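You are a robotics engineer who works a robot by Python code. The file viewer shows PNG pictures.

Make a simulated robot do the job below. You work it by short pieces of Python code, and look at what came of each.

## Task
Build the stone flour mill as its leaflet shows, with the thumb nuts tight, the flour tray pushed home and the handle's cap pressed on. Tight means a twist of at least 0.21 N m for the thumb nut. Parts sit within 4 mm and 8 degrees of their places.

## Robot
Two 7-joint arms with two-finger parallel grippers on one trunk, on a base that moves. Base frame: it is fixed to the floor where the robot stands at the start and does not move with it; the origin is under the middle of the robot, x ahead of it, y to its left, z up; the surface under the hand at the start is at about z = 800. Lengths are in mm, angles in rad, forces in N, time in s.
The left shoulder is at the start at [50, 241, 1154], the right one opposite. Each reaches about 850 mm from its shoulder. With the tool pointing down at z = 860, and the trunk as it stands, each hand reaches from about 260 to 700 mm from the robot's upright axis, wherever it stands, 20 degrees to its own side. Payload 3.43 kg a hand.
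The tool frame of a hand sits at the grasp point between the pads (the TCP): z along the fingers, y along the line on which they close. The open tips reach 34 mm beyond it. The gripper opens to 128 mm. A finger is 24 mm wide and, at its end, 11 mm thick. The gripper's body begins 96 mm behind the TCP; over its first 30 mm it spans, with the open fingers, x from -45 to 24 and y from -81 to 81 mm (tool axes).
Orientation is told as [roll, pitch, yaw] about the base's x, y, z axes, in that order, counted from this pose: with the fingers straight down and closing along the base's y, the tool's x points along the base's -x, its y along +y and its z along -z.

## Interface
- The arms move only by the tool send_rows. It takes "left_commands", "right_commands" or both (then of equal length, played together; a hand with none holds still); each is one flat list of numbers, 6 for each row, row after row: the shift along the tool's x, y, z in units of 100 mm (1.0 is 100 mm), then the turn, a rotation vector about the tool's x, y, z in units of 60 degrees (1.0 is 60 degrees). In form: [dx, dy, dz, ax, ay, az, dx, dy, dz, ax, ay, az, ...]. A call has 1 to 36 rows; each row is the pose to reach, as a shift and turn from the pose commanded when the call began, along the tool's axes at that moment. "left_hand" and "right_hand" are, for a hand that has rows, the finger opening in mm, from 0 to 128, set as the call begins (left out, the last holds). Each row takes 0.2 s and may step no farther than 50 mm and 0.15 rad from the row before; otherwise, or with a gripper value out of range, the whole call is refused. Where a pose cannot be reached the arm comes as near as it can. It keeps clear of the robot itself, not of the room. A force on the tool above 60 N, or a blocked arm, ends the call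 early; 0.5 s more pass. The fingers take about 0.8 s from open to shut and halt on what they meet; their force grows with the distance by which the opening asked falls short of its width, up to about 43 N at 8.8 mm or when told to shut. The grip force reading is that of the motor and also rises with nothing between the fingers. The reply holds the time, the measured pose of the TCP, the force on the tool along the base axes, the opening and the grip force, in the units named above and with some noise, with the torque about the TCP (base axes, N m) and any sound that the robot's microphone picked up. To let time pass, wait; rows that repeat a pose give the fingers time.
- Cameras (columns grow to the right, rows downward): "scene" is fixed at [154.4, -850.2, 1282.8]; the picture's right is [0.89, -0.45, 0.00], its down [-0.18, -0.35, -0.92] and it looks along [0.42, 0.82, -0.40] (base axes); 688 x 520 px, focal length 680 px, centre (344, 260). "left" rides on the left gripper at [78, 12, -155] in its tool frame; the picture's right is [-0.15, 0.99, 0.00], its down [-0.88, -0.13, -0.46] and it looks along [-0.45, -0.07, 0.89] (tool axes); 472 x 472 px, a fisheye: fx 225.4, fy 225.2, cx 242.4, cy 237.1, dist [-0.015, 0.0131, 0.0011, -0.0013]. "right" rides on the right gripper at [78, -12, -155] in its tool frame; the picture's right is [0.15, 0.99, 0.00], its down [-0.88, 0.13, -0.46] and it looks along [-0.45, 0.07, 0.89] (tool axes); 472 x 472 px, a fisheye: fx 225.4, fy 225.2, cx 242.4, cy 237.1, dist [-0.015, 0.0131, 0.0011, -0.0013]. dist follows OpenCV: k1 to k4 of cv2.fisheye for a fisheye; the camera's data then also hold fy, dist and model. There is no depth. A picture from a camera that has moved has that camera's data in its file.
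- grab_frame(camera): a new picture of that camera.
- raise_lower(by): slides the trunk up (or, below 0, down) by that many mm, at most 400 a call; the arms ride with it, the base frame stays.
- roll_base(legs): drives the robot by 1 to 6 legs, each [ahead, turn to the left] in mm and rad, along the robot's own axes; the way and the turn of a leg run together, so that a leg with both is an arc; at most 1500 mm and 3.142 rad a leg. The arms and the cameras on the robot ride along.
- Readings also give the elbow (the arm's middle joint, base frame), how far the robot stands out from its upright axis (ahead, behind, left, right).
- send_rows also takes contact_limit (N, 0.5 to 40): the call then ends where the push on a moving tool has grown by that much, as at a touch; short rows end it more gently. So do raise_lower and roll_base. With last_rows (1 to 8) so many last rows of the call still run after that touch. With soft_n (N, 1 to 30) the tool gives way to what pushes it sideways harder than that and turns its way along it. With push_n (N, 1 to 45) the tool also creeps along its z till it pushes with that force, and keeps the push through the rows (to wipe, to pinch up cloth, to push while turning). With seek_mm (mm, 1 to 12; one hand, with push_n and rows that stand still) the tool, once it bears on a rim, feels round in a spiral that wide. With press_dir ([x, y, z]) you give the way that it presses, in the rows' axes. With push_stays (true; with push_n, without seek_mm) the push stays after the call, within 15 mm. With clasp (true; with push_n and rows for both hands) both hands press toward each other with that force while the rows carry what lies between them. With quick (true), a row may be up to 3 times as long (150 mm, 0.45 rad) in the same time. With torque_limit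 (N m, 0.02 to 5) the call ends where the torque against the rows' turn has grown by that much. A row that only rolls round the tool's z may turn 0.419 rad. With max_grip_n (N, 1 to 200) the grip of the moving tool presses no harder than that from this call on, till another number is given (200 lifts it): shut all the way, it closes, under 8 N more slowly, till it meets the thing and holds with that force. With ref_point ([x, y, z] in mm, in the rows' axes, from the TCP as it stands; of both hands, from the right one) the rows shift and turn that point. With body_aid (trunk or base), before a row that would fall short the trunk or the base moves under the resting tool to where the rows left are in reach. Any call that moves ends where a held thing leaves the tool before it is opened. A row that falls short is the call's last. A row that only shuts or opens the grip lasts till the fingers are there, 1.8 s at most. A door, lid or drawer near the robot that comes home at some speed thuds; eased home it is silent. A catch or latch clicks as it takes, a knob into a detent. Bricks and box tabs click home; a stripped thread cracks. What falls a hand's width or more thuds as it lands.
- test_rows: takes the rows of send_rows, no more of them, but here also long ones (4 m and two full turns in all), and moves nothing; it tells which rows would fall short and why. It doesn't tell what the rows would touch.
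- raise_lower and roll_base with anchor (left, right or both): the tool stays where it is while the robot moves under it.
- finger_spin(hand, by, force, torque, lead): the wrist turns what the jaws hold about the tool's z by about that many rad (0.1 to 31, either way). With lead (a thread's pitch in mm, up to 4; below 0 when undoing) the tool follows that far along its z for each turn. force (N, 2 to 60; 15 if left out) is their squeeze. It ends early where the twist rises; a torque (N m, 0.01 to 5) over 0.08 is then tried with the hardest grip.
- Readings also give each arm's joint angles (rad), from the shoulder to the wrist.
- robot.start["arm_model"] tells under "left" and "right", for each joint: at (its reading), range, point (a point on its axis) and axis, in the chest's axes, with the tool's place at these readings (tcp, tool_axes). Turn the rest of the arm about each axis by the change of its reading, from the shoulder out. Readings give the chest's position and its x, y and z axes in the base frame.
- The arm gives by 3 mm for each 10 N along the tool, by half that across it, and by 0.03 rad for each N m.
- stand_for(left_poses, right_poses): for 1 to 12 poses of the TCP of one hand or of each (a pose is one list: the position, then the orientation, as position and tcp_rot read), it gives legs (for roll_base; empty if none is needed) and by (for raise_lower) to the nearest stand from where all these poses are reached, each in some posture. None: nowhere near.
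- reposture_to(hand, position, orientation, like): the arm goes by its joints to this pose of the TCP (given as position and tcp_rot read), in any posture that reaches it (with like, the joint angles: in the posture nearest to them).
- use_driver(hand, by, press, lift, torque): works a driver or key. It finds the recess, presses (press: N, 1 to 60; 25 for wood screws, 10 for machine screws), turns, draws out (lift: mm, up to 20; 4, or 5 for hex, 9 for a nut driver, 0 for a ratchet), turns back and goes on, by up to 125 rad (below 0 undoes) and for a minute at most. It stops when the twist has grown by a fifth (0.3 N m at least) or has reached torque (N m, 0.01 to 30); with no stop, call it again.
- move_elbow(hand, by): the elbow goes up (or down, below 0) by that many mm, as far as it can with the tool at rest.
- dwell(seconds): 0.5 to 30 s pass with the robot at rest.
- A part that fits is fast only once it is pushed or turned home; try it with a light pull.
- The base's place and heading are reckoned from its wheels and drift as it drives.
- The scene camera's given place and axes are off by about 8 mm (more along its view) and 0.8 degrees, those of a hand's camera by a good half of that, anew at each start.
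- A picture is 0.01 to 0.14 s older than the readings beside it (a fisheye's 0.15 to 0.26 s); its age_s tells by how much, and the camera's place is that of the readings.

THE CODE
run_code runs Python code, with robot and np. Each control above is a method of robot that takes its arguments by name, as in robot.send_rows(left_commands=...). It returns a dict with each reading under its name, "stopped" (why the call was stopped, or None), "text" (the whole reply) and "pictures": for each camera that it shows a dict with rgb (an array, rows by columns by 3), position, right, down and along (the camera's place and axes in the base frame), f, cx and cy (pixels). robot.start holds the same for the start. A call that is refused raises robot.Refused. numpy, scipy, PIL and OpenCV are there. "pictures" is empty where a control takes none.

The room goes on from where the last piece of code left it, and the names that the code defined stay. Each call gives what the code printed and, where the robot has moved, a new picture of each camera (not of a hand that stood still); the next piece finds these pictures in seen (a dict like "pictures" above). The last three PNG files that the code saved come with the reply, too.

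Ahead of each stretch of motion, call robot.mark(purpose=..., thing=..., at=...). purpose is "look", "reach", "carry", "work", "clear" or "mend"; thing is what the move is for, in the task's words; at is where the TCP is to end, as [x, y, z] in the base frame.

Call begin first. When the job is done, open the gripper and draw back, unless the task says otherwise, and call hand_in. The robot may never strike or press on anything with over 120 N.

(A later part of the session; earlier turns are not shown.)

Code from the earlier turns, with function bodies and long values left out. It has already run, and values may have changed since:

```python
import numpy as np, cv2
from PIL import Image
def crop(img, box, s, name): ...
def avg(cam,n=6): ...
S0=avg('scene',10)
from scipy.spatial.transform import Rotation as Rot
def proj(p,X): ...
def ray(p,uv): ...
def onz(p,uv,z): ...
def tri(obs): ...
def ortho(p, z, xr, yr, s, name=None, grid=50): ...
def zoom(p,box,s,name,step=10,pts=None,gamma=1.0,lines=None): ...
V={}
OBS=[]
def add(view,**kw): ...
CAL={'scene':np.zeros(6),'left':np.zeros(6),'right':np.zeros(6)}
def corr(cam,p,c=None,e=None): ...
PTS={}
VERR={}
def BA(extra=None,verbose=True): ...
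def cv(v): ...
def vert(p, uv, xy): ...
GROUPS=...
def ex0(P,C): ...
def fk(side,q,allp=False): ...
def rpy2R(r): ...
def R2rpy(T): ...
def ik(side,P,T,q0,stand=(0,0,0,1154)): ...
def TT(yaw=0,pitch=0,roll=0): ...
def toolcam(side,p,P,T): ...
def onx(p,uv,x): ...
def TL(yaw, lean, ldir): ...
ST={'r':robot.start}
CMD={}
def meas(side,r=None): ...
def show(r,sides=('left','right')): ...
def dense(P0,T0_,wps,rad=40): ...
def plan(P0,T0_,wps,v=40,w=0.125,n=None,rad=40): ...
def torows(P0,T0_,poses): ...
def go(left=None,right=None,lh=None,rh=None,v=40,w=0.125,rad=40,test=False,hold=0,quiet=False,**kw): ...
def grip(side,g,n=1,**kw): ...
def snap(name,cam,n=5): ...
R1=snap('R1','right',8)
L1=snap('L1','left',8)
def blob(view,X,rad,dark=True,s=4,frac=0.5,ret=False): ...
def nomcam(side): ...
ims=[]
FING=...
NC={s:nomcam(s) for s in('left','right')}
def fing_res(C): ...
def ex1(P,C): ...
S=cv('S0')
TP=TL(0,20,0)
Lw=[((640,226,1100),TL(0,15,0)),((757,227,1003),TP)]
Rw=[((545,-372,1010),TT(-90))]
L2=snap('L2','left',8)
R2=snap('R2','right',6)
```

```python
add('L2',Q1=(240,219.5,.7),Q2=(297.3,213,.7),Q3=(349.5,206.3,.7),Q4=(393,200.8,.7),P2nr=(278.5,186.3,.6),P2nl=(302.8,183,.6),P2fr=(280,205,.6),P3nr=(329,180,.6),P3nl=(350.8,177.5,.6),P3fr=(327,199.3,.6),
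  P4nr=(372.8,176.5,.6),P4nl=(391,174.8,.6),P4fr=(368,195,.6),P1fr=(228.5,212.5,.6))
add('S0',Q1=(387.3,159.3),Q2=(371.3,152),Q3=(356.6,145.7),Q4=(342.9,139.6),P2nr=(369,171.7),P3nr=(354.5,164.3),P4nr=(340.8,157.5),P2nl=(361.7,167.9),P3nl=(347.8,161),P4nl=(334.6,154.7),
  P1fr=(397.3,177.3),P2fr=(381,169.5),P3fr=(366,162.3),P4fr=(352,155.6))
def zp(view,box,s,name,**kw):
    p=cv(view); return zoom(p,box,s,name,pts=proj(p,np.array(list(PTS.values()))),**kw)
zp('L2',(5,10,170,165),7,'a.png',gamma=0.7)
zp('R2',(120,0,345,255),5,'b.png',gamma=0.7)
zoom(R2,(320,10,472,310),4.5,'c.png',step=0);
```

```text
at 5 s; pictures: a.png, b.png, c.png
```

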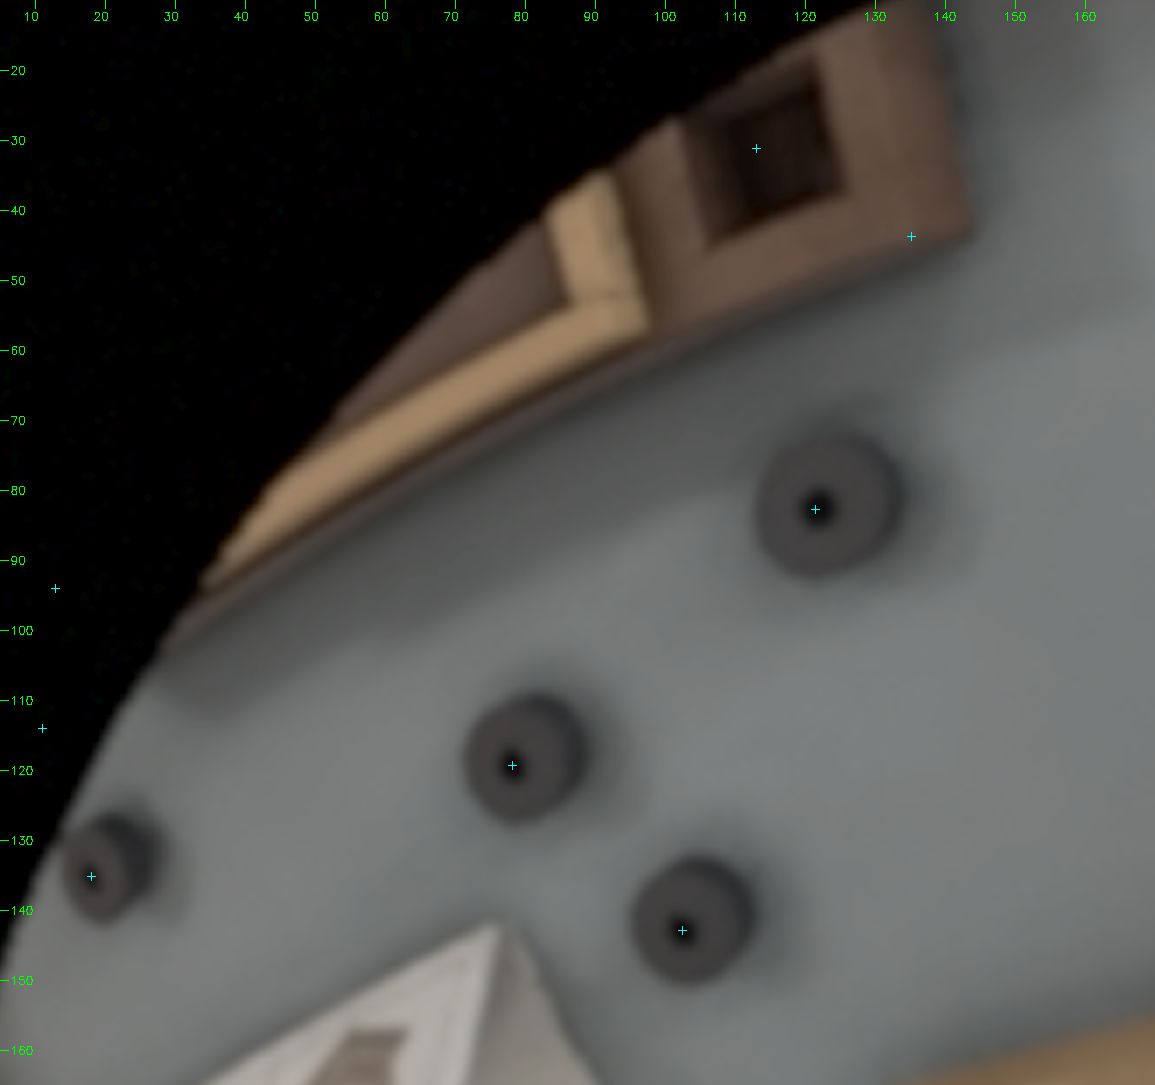

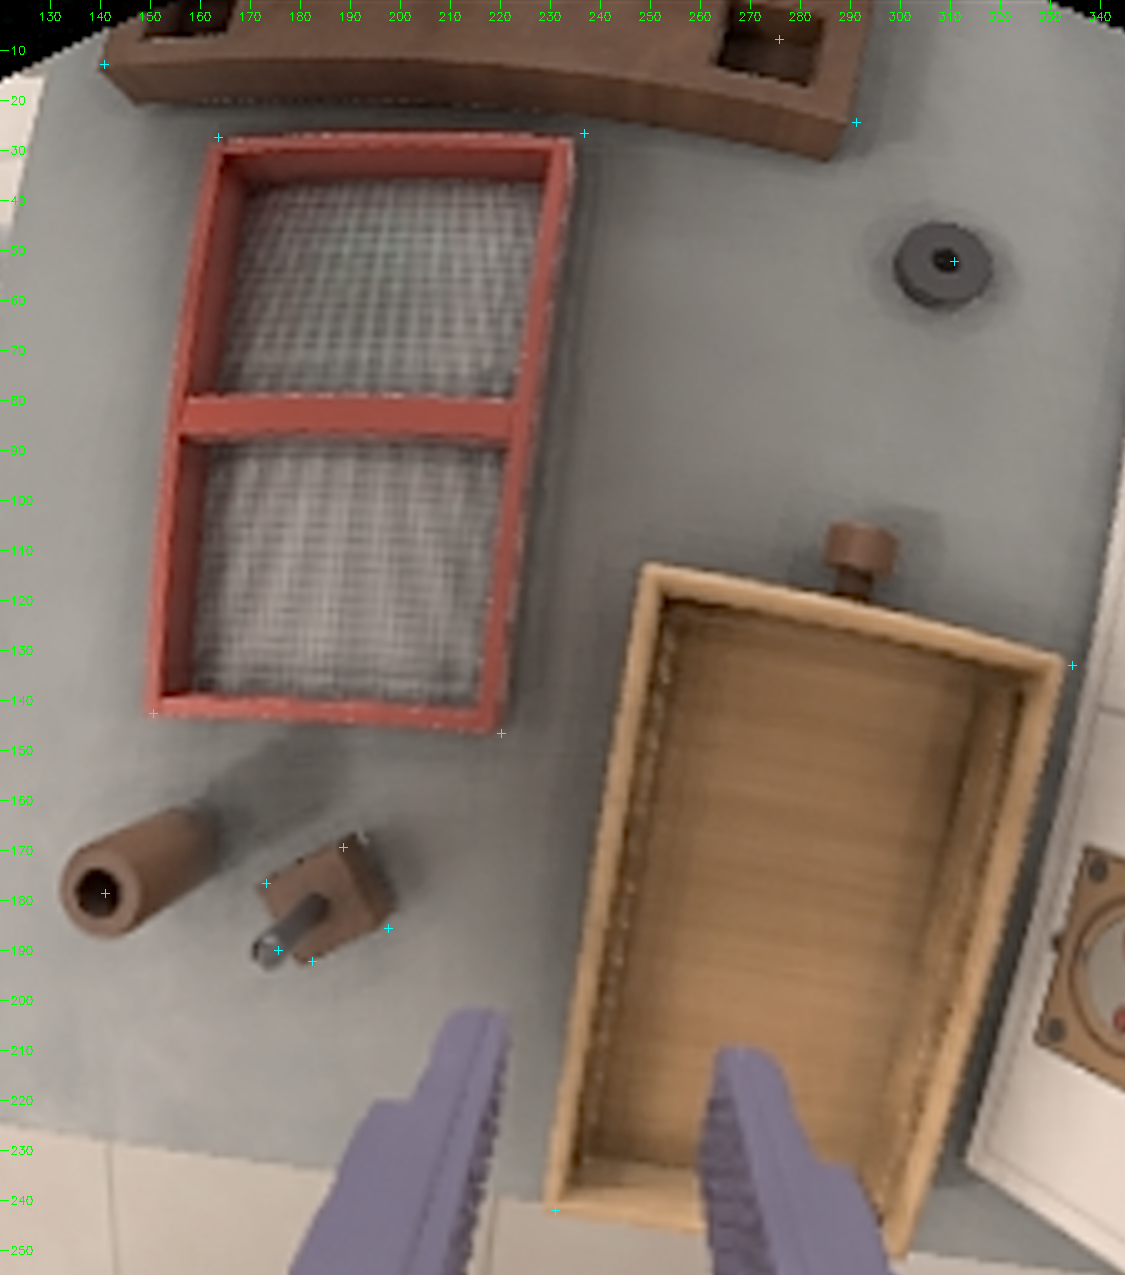

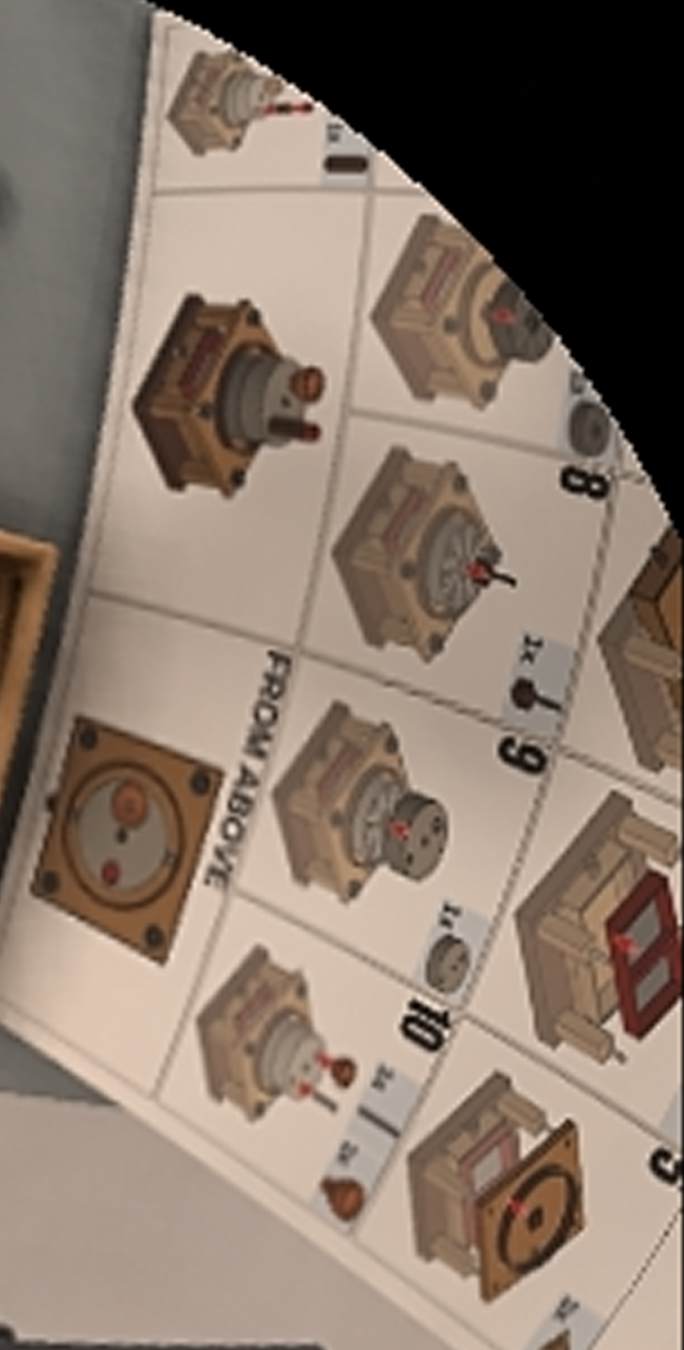

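```python
add('L2',N1=(121.9,82.7),N2=(78.2,119.3),N3=(102.5,142.8),N4=(18.2,135.2),S_fl=(113.6,31.5,.7))
add('R2',N4=(309.2,52),G=(139.6,178.4),SP=(173.6,190.2),V_nl=(162.3,28.2),V_fl=(234.6,27.4),V_nr=(148.9,143),V_fr=(219.2,146.6),T_fl=(332.8,132),T_nr=(229,241.8),T_nl=(249,112.2),T_fr=(301,251.5),B_nr=(140.3,13),B_fr=(290.3,24.6),K1=(171.3,177),K2=(180,193),K3=(196,185.6))
for v,rd in(('L2',ST['r']),('R2',ST['r'])):
    side,p=V[v]; nc=NC[side]; A=np.stack([p['right'],p['down'],p['along']],1); An=np.stack([nc['right'],nc['down'],nc['along']],1)
    Tc=A@An.T; Pc=p['position']-Tc@nc['position']; Pk,Tk=fk(side,rd[side+'_joint angles']); Ch=np.array(rd['chest axes']).T
    Pk=Ch@Pk+rd['chest position']; Tk=Ch@Tk
    for nm,(P,T) in dict(cam=(Pc,Tc),read=p['tcp'],fk=(Pk,Tk)).items():
        print(v,nm,np.round(P-p['cmd'][0],1),np.round(np.degrees(Rot.from_matrix(T@p['cmd'][1].T).as_rotvec()),2))
for v in('R1','L1','L2','R2'): V[v][1]['sig']=[.8,.8,.8,.002,.002,.002]
GROUPS+= [['Q1','Q2','Q3','Q4'],['P1fr','P2nr','P2nl','P2fr','P3nr','P3nl','P3fr','P4nr','P4nl','P4fr']]
BA(ex1)
for k,e in VERR.items(): print(k,np.round(e[:3],1),np.round(np.degrees(e[3:]),2))
```

```text
L2 cam [1.5 0.  1.1] [-0.2  -0.06 -0.24]
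L2 read [0.7 0.  0.9] [-0.22 -0.05 -0.31]
L2 fk [ 1.4 -0.4  0.5] [-0.24  0.01 -0.31]
R2 cam [-0.2  0.5  0.2] [-0.01  0.32  0.05]
R2 read [ 0.7  0.2 -0.5] [-0.11  0.29  0.05]
R2 fk [-0.3 -0.5  1.5] [-0.14  0.35 -0.08]
cost 64.58492248391337 437
scene [ 1.4  2.3 20.5] [ 0.39 -0.39  0.6 ] sd [1.7 2.2 2.2] [0.08 0.11 0.09]
left [-0.2 -1.9 -3.8] [ 0.52 -0.05  0.15] sd [0.7 0.9 1.8] [0.15 0.14 0.13]
right [ 1.   1.5 -0.3] [-0.05  0.04 -0.39] sd [0.5 0.8 1.7] [0.12 0.11 0.11]
B_fl [581.6 134.5 837.1] [1.3 1.1 2.1]
B_fr [ 573.4 -113.9  836.9] [1.  0.8 2.1]
B_nl [353.2 143.6 837.1] [1.1 1.2 2.1]
B_nr [ 344.9 -106.1  837. ] [0.9 0.8 2.1]
Bc [408.4 690.6 858.3] [2.1 4.2 2.8]
D_fl [511.3 386.2 836.3] [1.5 1.6 2.1]
D_fr [506.6 186.5 836.2] [1.2 0.9 2.1]
D_nl [336.2 390.5 836.2] [1.4 1.4 2.1]
D_nr [331.3 190.4 836.3] [1.1 1.  2.1]
F_f [498.2 286.3 836.3] [1.4 1.3 2.1]
F_n [344.1 290.3 836.3] [1.4 1.3 2.1]
G [ 398.2 -375.   872.1] [0.9 1.1 2.1]
K1 [ 434.  -379.3  828.5] [1.  1.1 2.2]
K2 [ 450.6 -403.5  829. ] [1.  1.2 2.2]
K3 [ 474.9 -388.9  828.7] [1.  1.1 2.2]
K4 [ 458.2 -364.9  828.4] [1.  1.2 2.2]
N1 [623.9  93.3 817.9] [1.2 0.8 2.2]
N2 [646.7   2.1 818.1] [1.2 0.8 2.2]
N3 [699.2  26.4 818. ] [1.3 0.9 2.2]
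N4 [ 611.7 -145.7  818. ] [1.  0.8 2.2]
P1fr [798.  207.9 919.1] [1.8 1.1 2.1]
P2fr [798.1 269.4 919. ] [1.9 1.2 2.1]
P2nl [770.5 296.7 919. ] [1.9 1.3 2.1]
P2nr [771.2 268.7 919. ] [1.8 1.2 2.1]
P3fr [797.8 328.5 919.1] [2.1 1.5 2.1]
P3nl [769.9 356.2 919. ] [2.  1.7 2.1]
P3nr [770.6 328.1 919. ] [2.  1.5 2.1]
P4fr [797.4 387.3 919.1] [2.3 2.  2.2]
P4nl [769.5 415.8 919. ] [2.2 2.1 2.2]
P4nr [770.3 387.7 919. ] [2.1 1.9 2.1]
Q1 [783.7 222.4 951.6] [1.8 1.1 2.1]
Q2 [784.4 282.8 951.7] [2.  1.3 2.1]
Q3 [784.1 342.7 951.7] [2.1 1.7 2.1]
Q4 [783.6 402.8 951.7] [2.3 2.2 2.1]
Rc [396.5 516.4 863. ] [1.6 2.  2.3]
Rf [356.6 518.7 862.9] [1.6 2.  2.3]
Rh [446.3 513.  863. ] [1.6 2.  2.3]
SP [ 454.6 -383.8  882.2] [0.9 1.1 2.1]
S_fl [553.5 111.8 837.2] [1.2 0.9 2.1]
S_fr [547.2 -88.9 837. ] [1.  0.8 2.1]
S_nl [378.6 118.  837. ] [1.1 1.  2.1]
S_nr [372.  -82.8 837. ] [0.9 0.8 2.1]
T_fl [ 662.3 -269.   843. ] [1.1 1.  2.2]
T_fr [ 662.8 -472.1  843. ] [1.2 1.4 2.2]
T_nl [ 538.7 -268.4  842.9] [0.9 1.1 2.2]
T_nr [ 539.3 -470.7  843.5] [1.  1.3 2.2]
V_fl [ 497.  -132.2  831.5] [0.9 0.8 2.1]
V_fr [ 502.8 -323.7  831.6] [0.9 1.  2.1]
V_nl [ 387.2 -136.5  831.5] [0.9 0.8 2.1]
V_nr [ 393.8 -327.   831.9] [0.9 1.  2.1]
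R0 {'V_nl': [-0.7, 0.9], 'K1': [-0.6, -0.5], 'K4': [-0.7, 0.2]}
R2 {'T_nl': [0.2, 0.7], 'T_fr': [0.1, 0.8]}
S0 {'S_fl': [0.6, 0.8], 'T_nr': [-0.1, 0.7]}
L0 [ 0.4  1.  -0.1] [0.   0.   0.12]
R0 [ 0.4 -0.9  0.2] [-0.01  0.   -0.02]
L1 [-0.1  0.1  0.4] [ 0.03  0.01 -0.03]
R1 [-0.6  0.1 -0.5] [-0. -0. -0.]
L2 [-0.  -0.3  0. ] [ 0.01  0.03 -0.08]
R2 [ 0.4 -0.1  0.1] [ 0.03 -0.06  0.04]
at 5 s; pictures: none, as the robot has not moved
```

```python
S=cv('S0'); l2=cv('L2')
H,e=tri([(S,(404.6,214)),(l2,(191,183.5))]); print('hopper rim',H,e,[np.linalg.norm(onz(l2,uv,H[2])-H) for uv in[(170.6,186),(211.4,182)]])
print('pin',tri([(S,(424,193.8)),(l2,(143,216.5))]),tri([(S,(422.7,245.3)),(l2,(158,178.8))]))
print('cap',tri([(cv('L1'),(262.5,307)),(l2,(225,194.5))]))
robot.mark(purpose='reach',thing='first post',at=[781,222,906])
go(left=[((772,222,960),TP),((781,222,906),TP)],lh=40,v=30)
L3=snap('L3','left',5)
zp('L3',(150,130,400,330),5,'a.png',gamma=0.8);
```

```text
hopper rim [783.41655305 158.11873616 864.25872355] [array([-0.4,  0.3]), array([-0.1,  0.6])] [np.float64(29.359469964811904), np.float64(28.532662024172215)]
pin (array([784.45128441,  99.32700752, 918.16735289]), [array([-0.5,  0.5]), array([-0.1,  1. ])]) (array([784.67761239,  96.59725376, 825.04549719]), [array([-0.,  0.]), array([-0. ,  0.1])])
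cap (array([837.42963578, 196.23963621, 823.76535228]), [array([-0.5,  0.4]), array([ 0.9, -0.8])])
left err [-0.2 -1.7  0.5] [-0.27  0.06  0.13]
t 6.3 stopped: None
left [780.8, 220.3, 906.5] rpy [ -0.3 -19.9   0.2] F [-0.5, 0.5, 0.2] M [0.02, 0.05, 0.0] gap 39.9 grip 0.0 q [ 1.6   0.53 -1.71  1.15 -1.71  1.18 -2.46]
  > left joints allow a turn about the tool's z of: [0.524, -5.585]
at 6 s; pictures: scene, left, a.png
```

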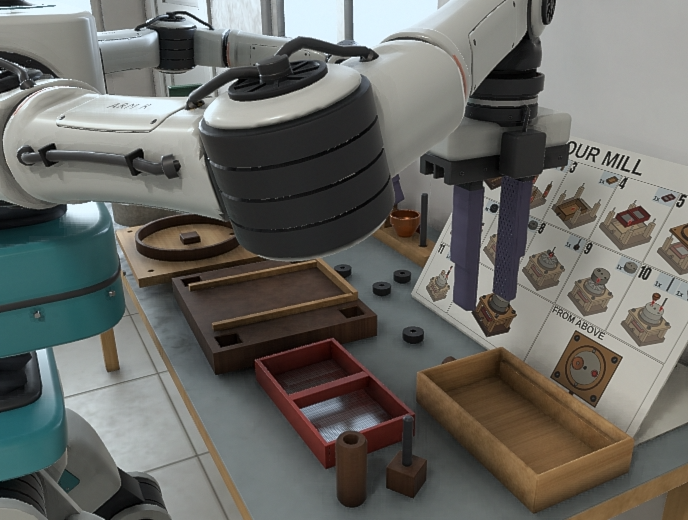

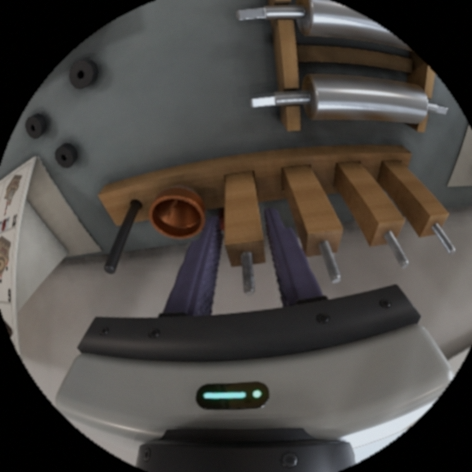

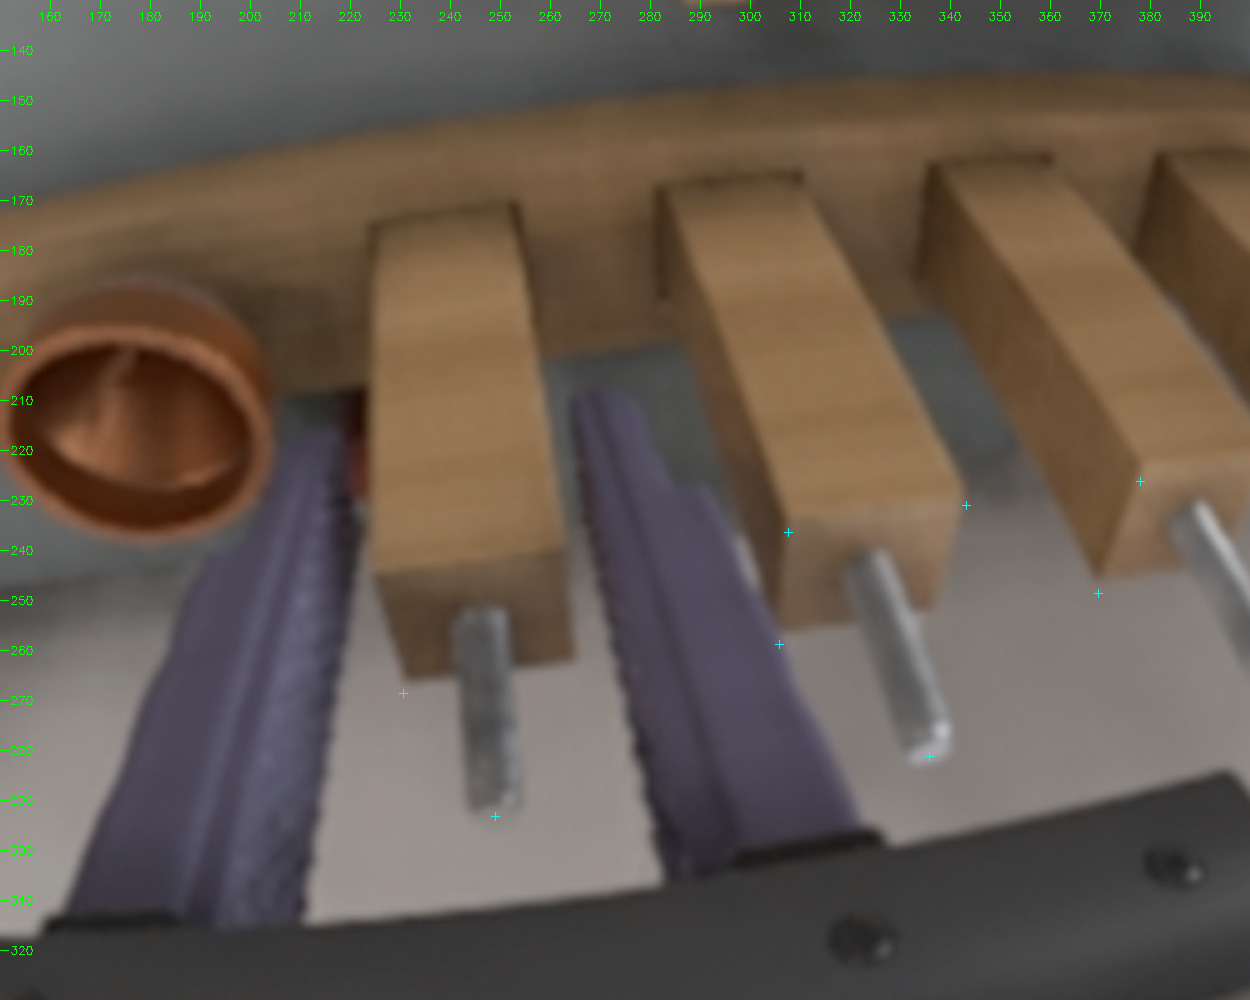

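```python
L3['sig']=[.7,.7,.7,.0012,.0012,.0012]
for v in('R1','L1','L2','R2'): V[v][1]['sig']=[.7,.7,.7,.0012,.0012,.0012]
add('L3',P1nr=(224.8,244.5,.5),P1fr=(231,266,.5),P2nr=(307.5,233.5,.5),P2nl=(342.5,228.5,.5),P2fr=(305.5,256.5,.5),P3nr=(378.3,223.5,.5),P3fr=(369.8,246,.5),Q1=(248.8,290,1),Q2=(335.8,279,1))
add('S0',P1nr=(384.8,179.8))
for k in('N1','N2','N3'):
    uv,X,d=blob('L3',PTS[k],9,ret=True); print(k,np.round(uv,1),X,d); add('L3',**{k:uv})
GROUPS[-1].append('P1nr')
BA(ex1,verbose=False)
def pp(*ks):
    for k in ks: print(k,np.round(PTS[k],1))
pp('P1nr','P1fr','P2nr','P2nl','P2fr','P3nr','P4nr','Q1','Q2','Q3','Q4','S_fl','S_fr','S_nl','S_nr','N1','T_nl')
print(CAL)
l3=cv('L3'); z=PTS['P1nr'][2]
c=np.array([onz(l3,uv,z) for uv in[(224.8,244.5),(263.3,240),(231,266),(265.3,262)]]); print(c,c.mean(0))
robot.mark(purpose='reach',thing='first post',at=[781,222,906])
r=grip('left',0)
```

```text
N1 [80.3 74.3  0.2] [622.69257494  93.67330267 817.94371621] 7.694702
N2 [ 32.4 127.6   0.2] [645.68491075   2.01619865 818.06385701] 6.697631
N3 [ 63.3 157.3   0.2] [697.96517325  26.77226993 818.01514806] 7.188432
P1nr [771.4 208.6 917.4]
P1fr [798.2 208.3 917.5]
P2nr [771.4 269.  917.4]
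P2nl [770.9 296.8 917.5]
P2fr [798.4 269.5 917.5]
P3nr [770.9 328.9 917.5]
P4nr [770.7 388.5 917.5]
Q1 [783.8 222.5 950.2]
Q2 [784.8 283.  950.4]
Q3 [784.5 343.3 950.3]
Q4 [784.  403.6 950.3]
S_fl [553.3 111.7 836.5]
S_fr [547.1 -89.  836.3]
S_nl [378.5 117.9 836.3]
S_nr [371.8 -82.8 836.3]
N1 [623.6  93.3 817.1]
T_nl [ 538.5 -268.5  842.3]
{'scene': array([ 1.40746517e+00,  2.32870303e+00,  2.08380635e+01,  5.94320170e-03,
       -6.79786939e-03,  1.11198843e-02]), 'left': array([-2.52075815e-01, -1.67848186e+00, -3.29720389e+00,  1.02767559e-02,
       -7.77739202e-04,  3.49528158e-03]), 'right': array([ 1.06798576e+00,  1.43469682e+00,  4.44486146e-01, -1.83535552e-04,
        4.80358195e-04, -6.69155566e-03])}
[[771.49223454 208.62635088 917.3947814 ]
 [771.99181621 236.46582214 917.3947814 ]
 [798.13730972 208.43316694 917.3947814 ]
 [798.44877412 236.31304902 917.3947814 ]] [785.01753365 222.45959725 917.3947814 ]
t 7.1 stopped: None
left [782.8, 222.4, 906.2] rpy [ -0.3 -19.9   0.2] F [0.5, 0.1, 0.6] M [0.0, 0.0, -0.02] gap 26.9 grip 42.9 q [ 1.6   0.53 -1.71  1.15 -1.71  1.18 -2.46]
  > left joints allow a turn about the tool's z of: [0.524, -5.585]
at 7 s; pictures: scene, left
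```

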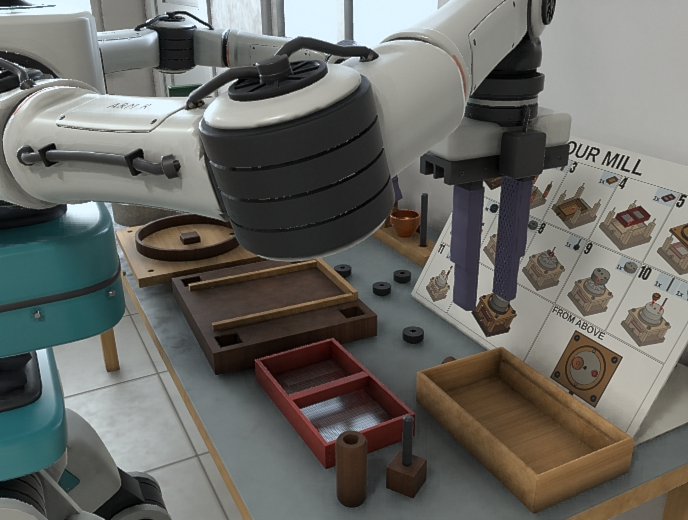

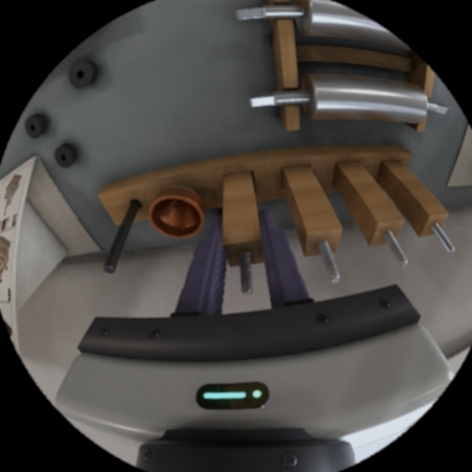

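```python
def RZ(d): return Rot.from_euler('z',d,degrees=True).as_matrix()
def campose(side,p):
    nc=NC[side]; A=np.stack([p['right'],p['down'],p['along']],1); An=np.stack([nc['right'],nc['down'],nc['along']],1)
    Tc=Rot.from_matrix(A@An.T).as_matrix(); return p['position']-Tc@nc['position'],Tc
def pose(side,r=None):
    r=r or ST['r']; Ps=[meas(side,r)]
    p=robot.grab_frame(camera=side)['pictures'][side]; Ps.append(campose(side,p))
    Pk,Tk=fk(side,r[side+'_joint angles']); Ch=np.array(r['chest axes']).T
    Ps.append((Ch@Pk+r['chest position'],Rot.from_matrix(Ch@Tk).as_matrix()))
    w=np.array([1,1,.6]); w/=w.sum()
    return sum(a*b[0] for a,b in zip(w,Ps)),Rot.from_matrix([b[1] for b in Ps]).mean(w).as_matrix()
def snap(name,cam,n=5):
    p=avg(cam,n); V[name]=(cam,p)
    if cam!='scene':
        P,T=pose(cam); nc=NC[cam]; p['tcp']=(P,T); p['cmd']=CMD[cam]; p['sig']=[.5,.5,.5,.001,.001,.001]
        p['position']=P+T@nc['position']
        for k in('right','down','along'): p[k]=T@nc[k]
    return p
Pg,Tg=pose('left'); print(Pg,np.degrees(R2rpy(Tg)))
def held(side,X,yaw=0):
    P,T=pose(side); return T.T@(np.array(X,float)-P),T.T@RZ(yaw)
def tcp_for(H,X,yaw):
    T=RZ(yaw)@H[1].T; return np.array(X,float)-T@H[0],T
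HP=held('left',(785,222.4,805),0.2); print(HP)
BY=-2.0
Pt,Tt=tcp_for(HP,(547.1,-89,848),BY)
wp=[((781,222,992),TP,25),(Pt+[0,0,40],Tt,30),(Pt,Tt)]
go(left=wp,test=True)
robot.mark(purpose='carry',thing='first post',at=list(Pt-[0,0,36]))
go(left=wp)
L4=snap('L4','left',6); S4=snap('S4','scene',4)
zp('L4',(150,90,350,300),5,'a.png',gamma=0.7); zp('S4',(300,240,400,350),9,'b.png',gamma=0.7);
```

```text
[782.20269639 222.07359685 906.56444316] [ -0.19077026 -19.95433833   0.28931251]
(array([32.03013144,  0.63331625, 96.42062617]), array([[-9.39963752e-01, -1.46521425e-03, -3.41271150e-01],
       [-4.22505744e-04,  9.99995013e-01, -3.12967227e-03],
       [ 3.41274034e-01, -2.79758947e-03, -9.39959684e-01]]))
14 rows; every row is in reach
left err [ 0.9 -1.1 -0.5] [-0.2  -0.04  0.12]
t 10.3 stopped: None
left [545.2, -90.3, 949.1] rpy [ -0.4 -20.   -1.7] F [-1.0, 0.1, -0.5] M [0.0, 0.02, -0.03] gap 26.8 grip 43.2 q [ 1.77 -0.03 -1.7   1.66 -1.74  1.44 -1.46]
  > left joints allow a turn about the tool's z of: [1.396, -4.712]
at 10 s; pictures: scene, left, a.png, b.png
```

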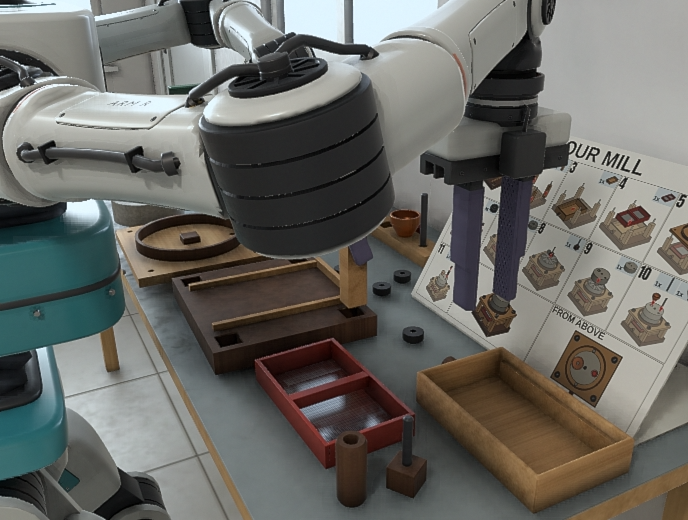

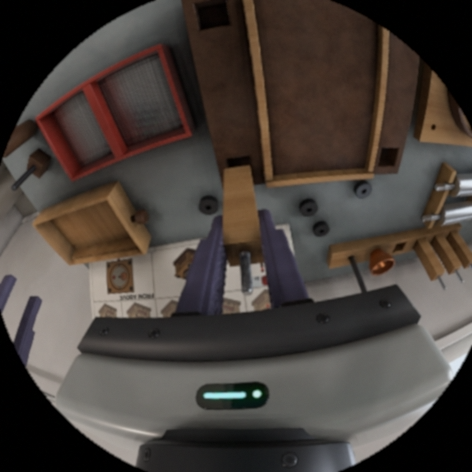

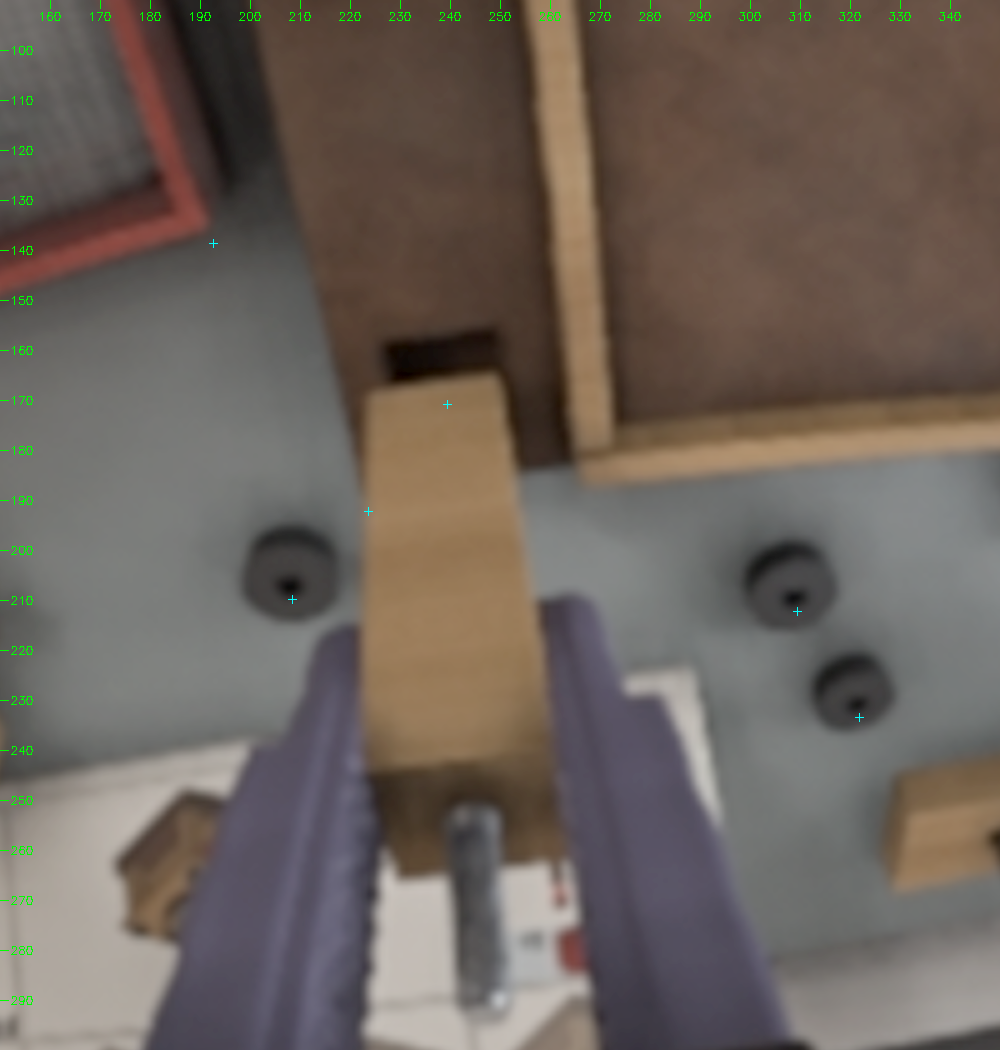

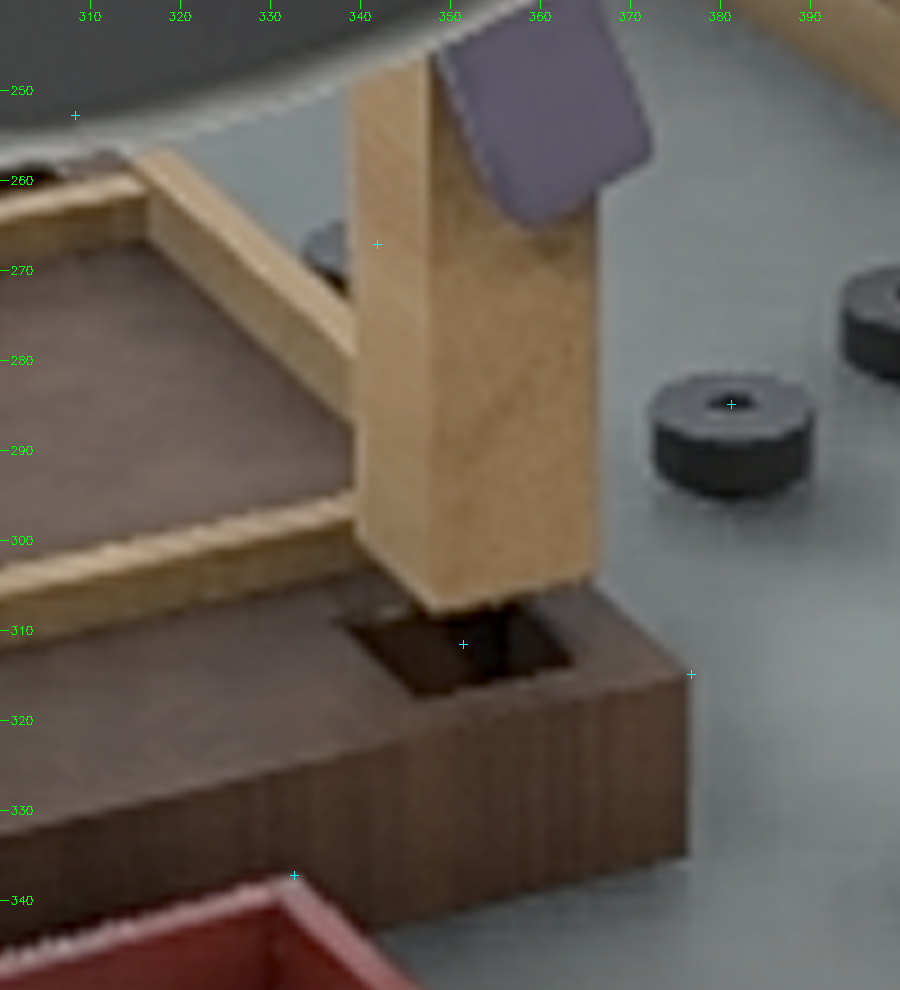

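```python
for k in('N1','N2','N3','N4'):
    uv,X,d=blob('L4',PTS[k]-[3,0,0],9,ret=True); print(k,np.round(uv,1),np.round(X-PTS[k],1),d); add('L4',**{k:uv})
for k in('D_fr',):
    uv,X,d=blob('L4',PTS[k]-[3,0,0],11,ret=True); print(k,np.round(uv,1),np.round(X-PTS[k],1),d); add('L4',**{k:uv})
add('L4',V_fl=(192,135.5,.6),a_nr=(223.3,168.3),a_nl=(250,165),s_nr=(226.7,158.2),s_nl=(249.5,156))
add('S0',a_nr=(348.3,308.3),a_nl=(339.7,299.7),s_nr=(346.3,317.6),s_nl=(338,309))
GROUPS[2]+=['s_nr','s_nl']; GROUPS.append(['a_nr','a_nl'])
BA(ex1)
for k,e in VERR.items(): print(k,np.round(e[:3],1),np.round(np.degrees(e[3:]),2))
zp('L4',(170,0,472,215),4.5,'a.png',gamma=0.7);zp('L4',(0,30,230,280),5,'b.png',gamma=0.7);
```

```text
N1 [3.637e+02 1.910e+02 2.000e-01] [-5.  -2.4  0. ] 7.54144
N2 [3.088e+02 2.097e+02 2.000e-01] [-5.4 -1.   0. ] 7.0724797
N3 [3.213e+02 2.309e+02 2.000e-01] [-6.3 -1.4  0. ] 7.373477
N4 [2.079e+02 2.072e+02 2.000e-01] [-4.9  0.7  0. ] 7.161764
D_fr [4.331e+02 1.267e+02 2.000e-01] [-3.4 -2.8  0. ] 8.262773
cost 81.88585551884908 508
scene [-0.3  5.8 19.5] [ 0.36 -0.23  0.73] sd [1.4 1.9 1.7] [0.07 0.09 0.08]
left [-0.4 -2.2 -0.4] [0.48 0.01 0.42] sd [0.6 0.9 1.4] [0.12 0.1  0.1 ]
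right [1.2 1.1 3.2] [ 0.02 -0.05 -0.24] sd [0.5 0.8 1.4] [0.11 0.09 0.09]
B_fl [583.1 134.7 832.5] [1.1 1.  1.6]
B_fr [ 574.1 -114.3  832.3] [0.8 0.6 1.6]
B_nl [354.1 144.8 832.6] [0.9 1.  1.6]
B_nr [ 344.9 -105.6  832.5] [0.8 0.7 1.6]
Bc [411.7 694.6 853.6] [1.7 3.6 2.3]
D_fl [513.5 387.  831.9] [1.2 1.4 1.6]
D_fr [508.1 187.  831.8] [0.9 0.7 1.6]
D_nl [337.9 392.2 831.9] [1.1 1.1 1.6]
D_nr [332.3 191.6 831.9] [0.9 0.8 1.6]
F_f [500.  287.1 832. ] [1.2 1.1 1.6]
F_n [345.5 291.7 831.9] [1.2 1.1 1.6]
G [ 397.5 -375.6  867.7] [0.8 0.8 1.6]
K1 [ 433.4 -380.1  823.9] [0.8 0.9 1.6]
K2 [ 450.  -404.4  824.4] [0.8 0.9 1.6]
K3 [ 474.3 -389.8  824.1] [0.8 0.8 1.6]
K4 [ 457.7 -365.7  823.9] [0.9 1.  1.7]
N1 [625.2  93.3 813. ] [1.  0.6 1.6]
N2 [648.    1.6 813.2] [0.9 0.6 1.6]
N3 [700.7  26.1 813.1] [1.  0.6 1.6]
N4 [ 612.4 -146.2  813. ] [0.8 0.6 1.6]
P1fr [800.8 208.  914. ] [1.4 0.7 1.5]
P1nr [773.8 208.3 913.9] [1.3 0.7 1.5]
P2fr [801.4 269.6 914. ] [1.5 0.8 1.5]
P2nl [773.8 297.2 914. ] [1.4 0.9 1.6]
P2nr [774.2 269.1 913.9] [1.4 0.8 1.6]
P3fr [801.4 329.9 914. ] [1.6 1.  1.6]
P3nl [773.5 357.8 914. ] [1.6 1.3 1.6]
P3nr [773.9 329.6 914. ] [1.5 1.  1.6]
P4fr [801.5 389.4 914.1] [1.8 1.5 1.6]
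P4nl [773.5 418.3 914. ] [1.8 1.6 1.6]
P4nr [774.1 389.7 914. ] [1.7 1.4 1.6]
Q1 [786.4 222.2 946.9] [1.4 0.8 1.5]
Q2 [787.8 283.2 947.1] [1.6 0.9 1.5]
Q3 [787.8 344.  947. ] [1.7 1.3 1.6]
Q4 [787.6 404.9 947. ] [1.8 1.7 1.6]
Rc [399.  518.7 858.5] [1.3 1.5 1.7]
Rf [358.9 521.1 858.5] [1.3 1.5 1.7]
Rh [449.  515.1 858.5] [1.3 1.5 1.7]
SP [ 454.1 -384.6  877.8] [0.8 0.8 1.6]
S_fl [554.8 112.  832.7] [1.  0.8 1.6]
S_fr [547.9 -89.1 832.5] [0.9 0.7 1.6]
S_nl [379.5 118.9 832.4] [0.9 0.8 1.6]
S_nr [372.2 -82.4 832.4] [0.8 0.7 1.6]
T_fl [ 662.7 -270.2  838.2] [0.9 0.8 1.6]
T_fr [ 662.6 -474.   838.2] [1.  1.  1.6]
T_nl [ 538.8 -269.2  838.3] [0.8 0.9 1.6]
T_nr [ 538.7 -472.   838.8] [0.9 1.  1.6]
V_fl [ 497.3 -132.4  827. ] [0.8 0.6 1.6]
V_fr [ 502.6 -324.5  827. ] [0.8 0.8 1.6]
V_nl [ 387.3 -136.2  826.9] [0.8 0.7 1.6]
V_nr [ 393.2 -327.4  827.3] [0.8 0.8 1.6]
a_nl [537.4 -75.5 847.9] [0.9 0.6 1.6]
a_nr [ 535.6 -104.8  847.9] [0.9 0.6 1.6]
s_nl [534.4 -74.3 832.6] [0.9 0.6 1.6]
s_nr [ 532.8 -100.7  832.3] [1.  0.6 1.6]
L0 {'F_f': [0.1, -0.7]}
R0 {'V_nl': [-0.7, 0.9], 'K1': [-0.5, -0.5], 'K4': [-0.7, 0.2]}
R2 {'T_nl': [0.2, 0.7], 'T_fr': [0.1, 0.8]}
S0 {'S_fl': [0.6, 0.8], 'T_nr': [-0.1, 0.7], 's_nr': [-0.7, -0.1]}
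L2 {'P1fr': [0.3, -0.7]}
L0 [-0.4  1.4 -0.3] [0.01 0.02 0.16]
R0 [-0.2 -0.9  0.2] [-0.01  0.01 -0.04]
L1 [-0.5  0.3  0.3] [ 0.02  0.03 -0.01]
R1 [-0.7 -0.1 -0.6] [-0.01  0.01 -0.02]
L2 [-0.8 -0.3 -0.3] [-0.01  0.05 -0.03]
R2 [ 0.3 -0.  -0.1] [ 0.01 -0.03  0.02]
L3 [ 0.5  0.1 -0.2] [ 0.03 -0.02 -0.01]
L4 [ 0.7 -0.1  0.7] [-0.   -0.08 -0.  ]
at 10 s; pictures: a.png, b.png
```

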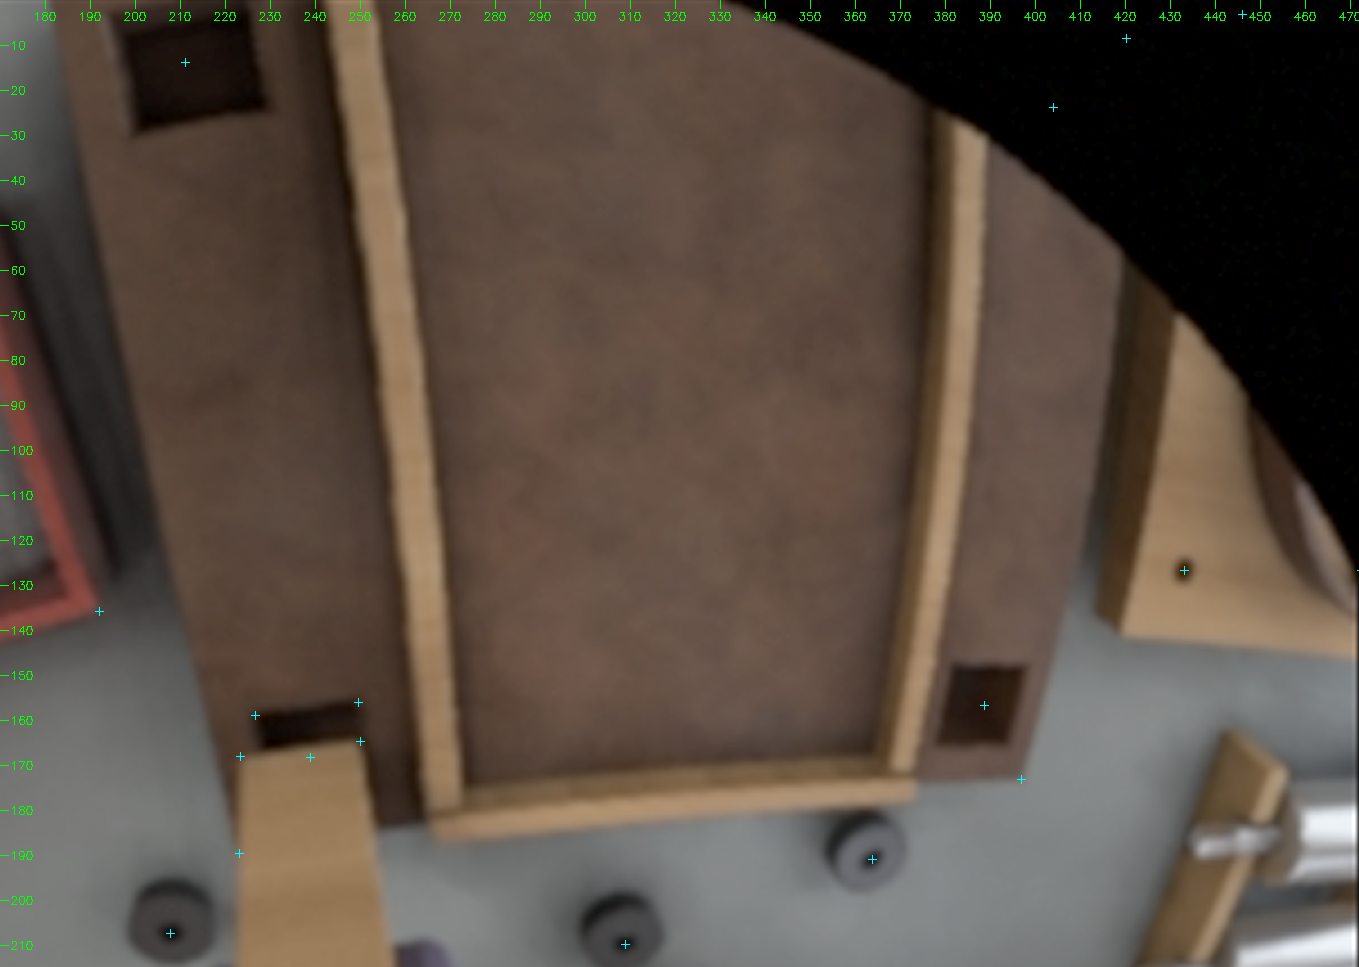

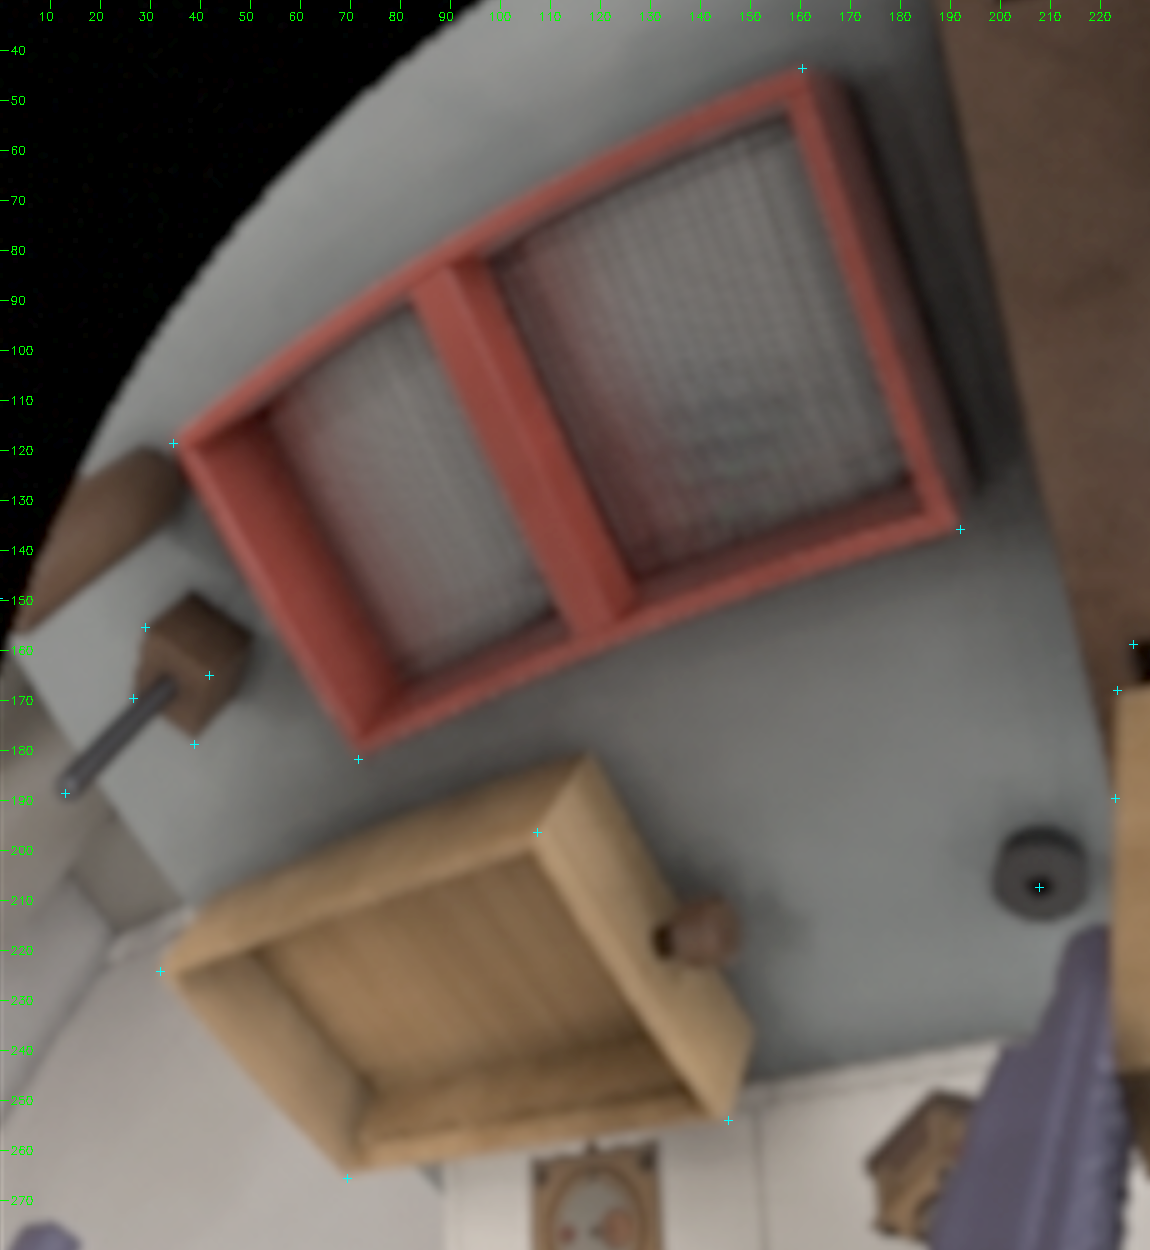

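```python
OBS[:]=[o for o in OBS if o[1]!='s_nr']; PTS.pop('s_nr')
def rel(side,d,dyaw=0):
    P,T=CMD[side]; return (P+np.array(d,float),RZ(dyaw)@T)
robot.mark(purpose='carry',thing='first post',at=[542,-88,910])
z0=CMD['left'][0][2]
r=go(left=[rel('left',[-2.4,1.0,-8])+(3,),rel('left',[-2.4,1.0,-48])],v=5,contact_limit=8)
print('went down',z0-r['left_position'][2])
```

```text
t 12.1 stopped: stopped in row 6 (left hand): the force on the tool changed by as much as was asked; the commanded pose now lies on the row's line, as far along as the tool got
left [542.5, -88.4, 933.9] rpy [ -0.4 -20.   -1.7] F [0.1, 0.3, 0.6] M [0.01, 0.04, 0.0] gap 26.8 grip 42.5 q [ 1.74 -0.03 -1.73  1.67 -1.77  1.42 -1.44]
  > left joints allow a turn about the tool's z of: [1.571, -4.712]
  > stopped in row 6 (left hand): the force on the tool changed by as much as was asked; the commanded pose now lies on the row's line, as far along as the tool got
went down 15.664443155268941
at 12 s; pictures: scene, left
```

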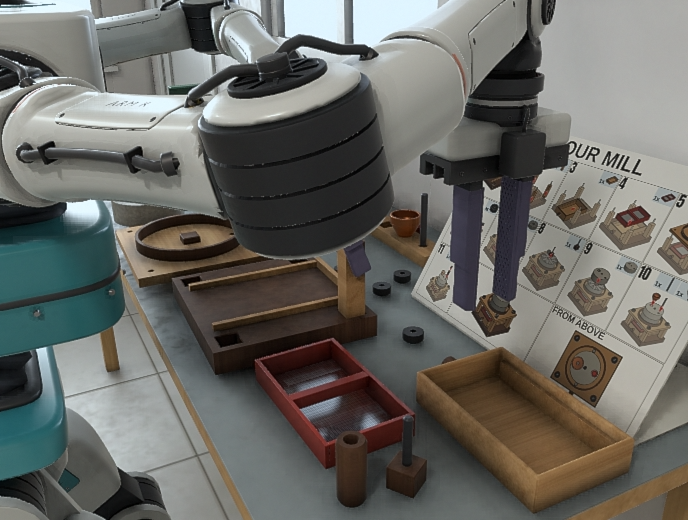

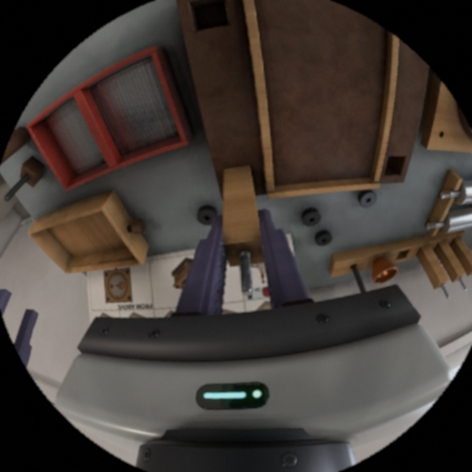

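```python
L5=snap('L5','left',6); S5=snap('S5','scene',6); print(L5['tcp'][0],L4['tcp'][0])
a=zoom(L5,(210,145,270,195),11,None,gamma=0.7); b=zoom(L4,(210,145,270,195),11,None,gamma=0.7)
c=zoom(S5,(325,285,385,335),11,None,gamma=0.6); d=zoom(S0,(325,285,385,335),11,None,gamma=0.6)
Image.fromarray(np.vstack([np.hstack([a,b]),np.hstack([c,d])])).save('a.png')
```

```text
[542.96857926 -88.03827518 934.02346083] [545.11209735 -89.92469445 948.78242961]
at 12 s; pictures: a.png
```

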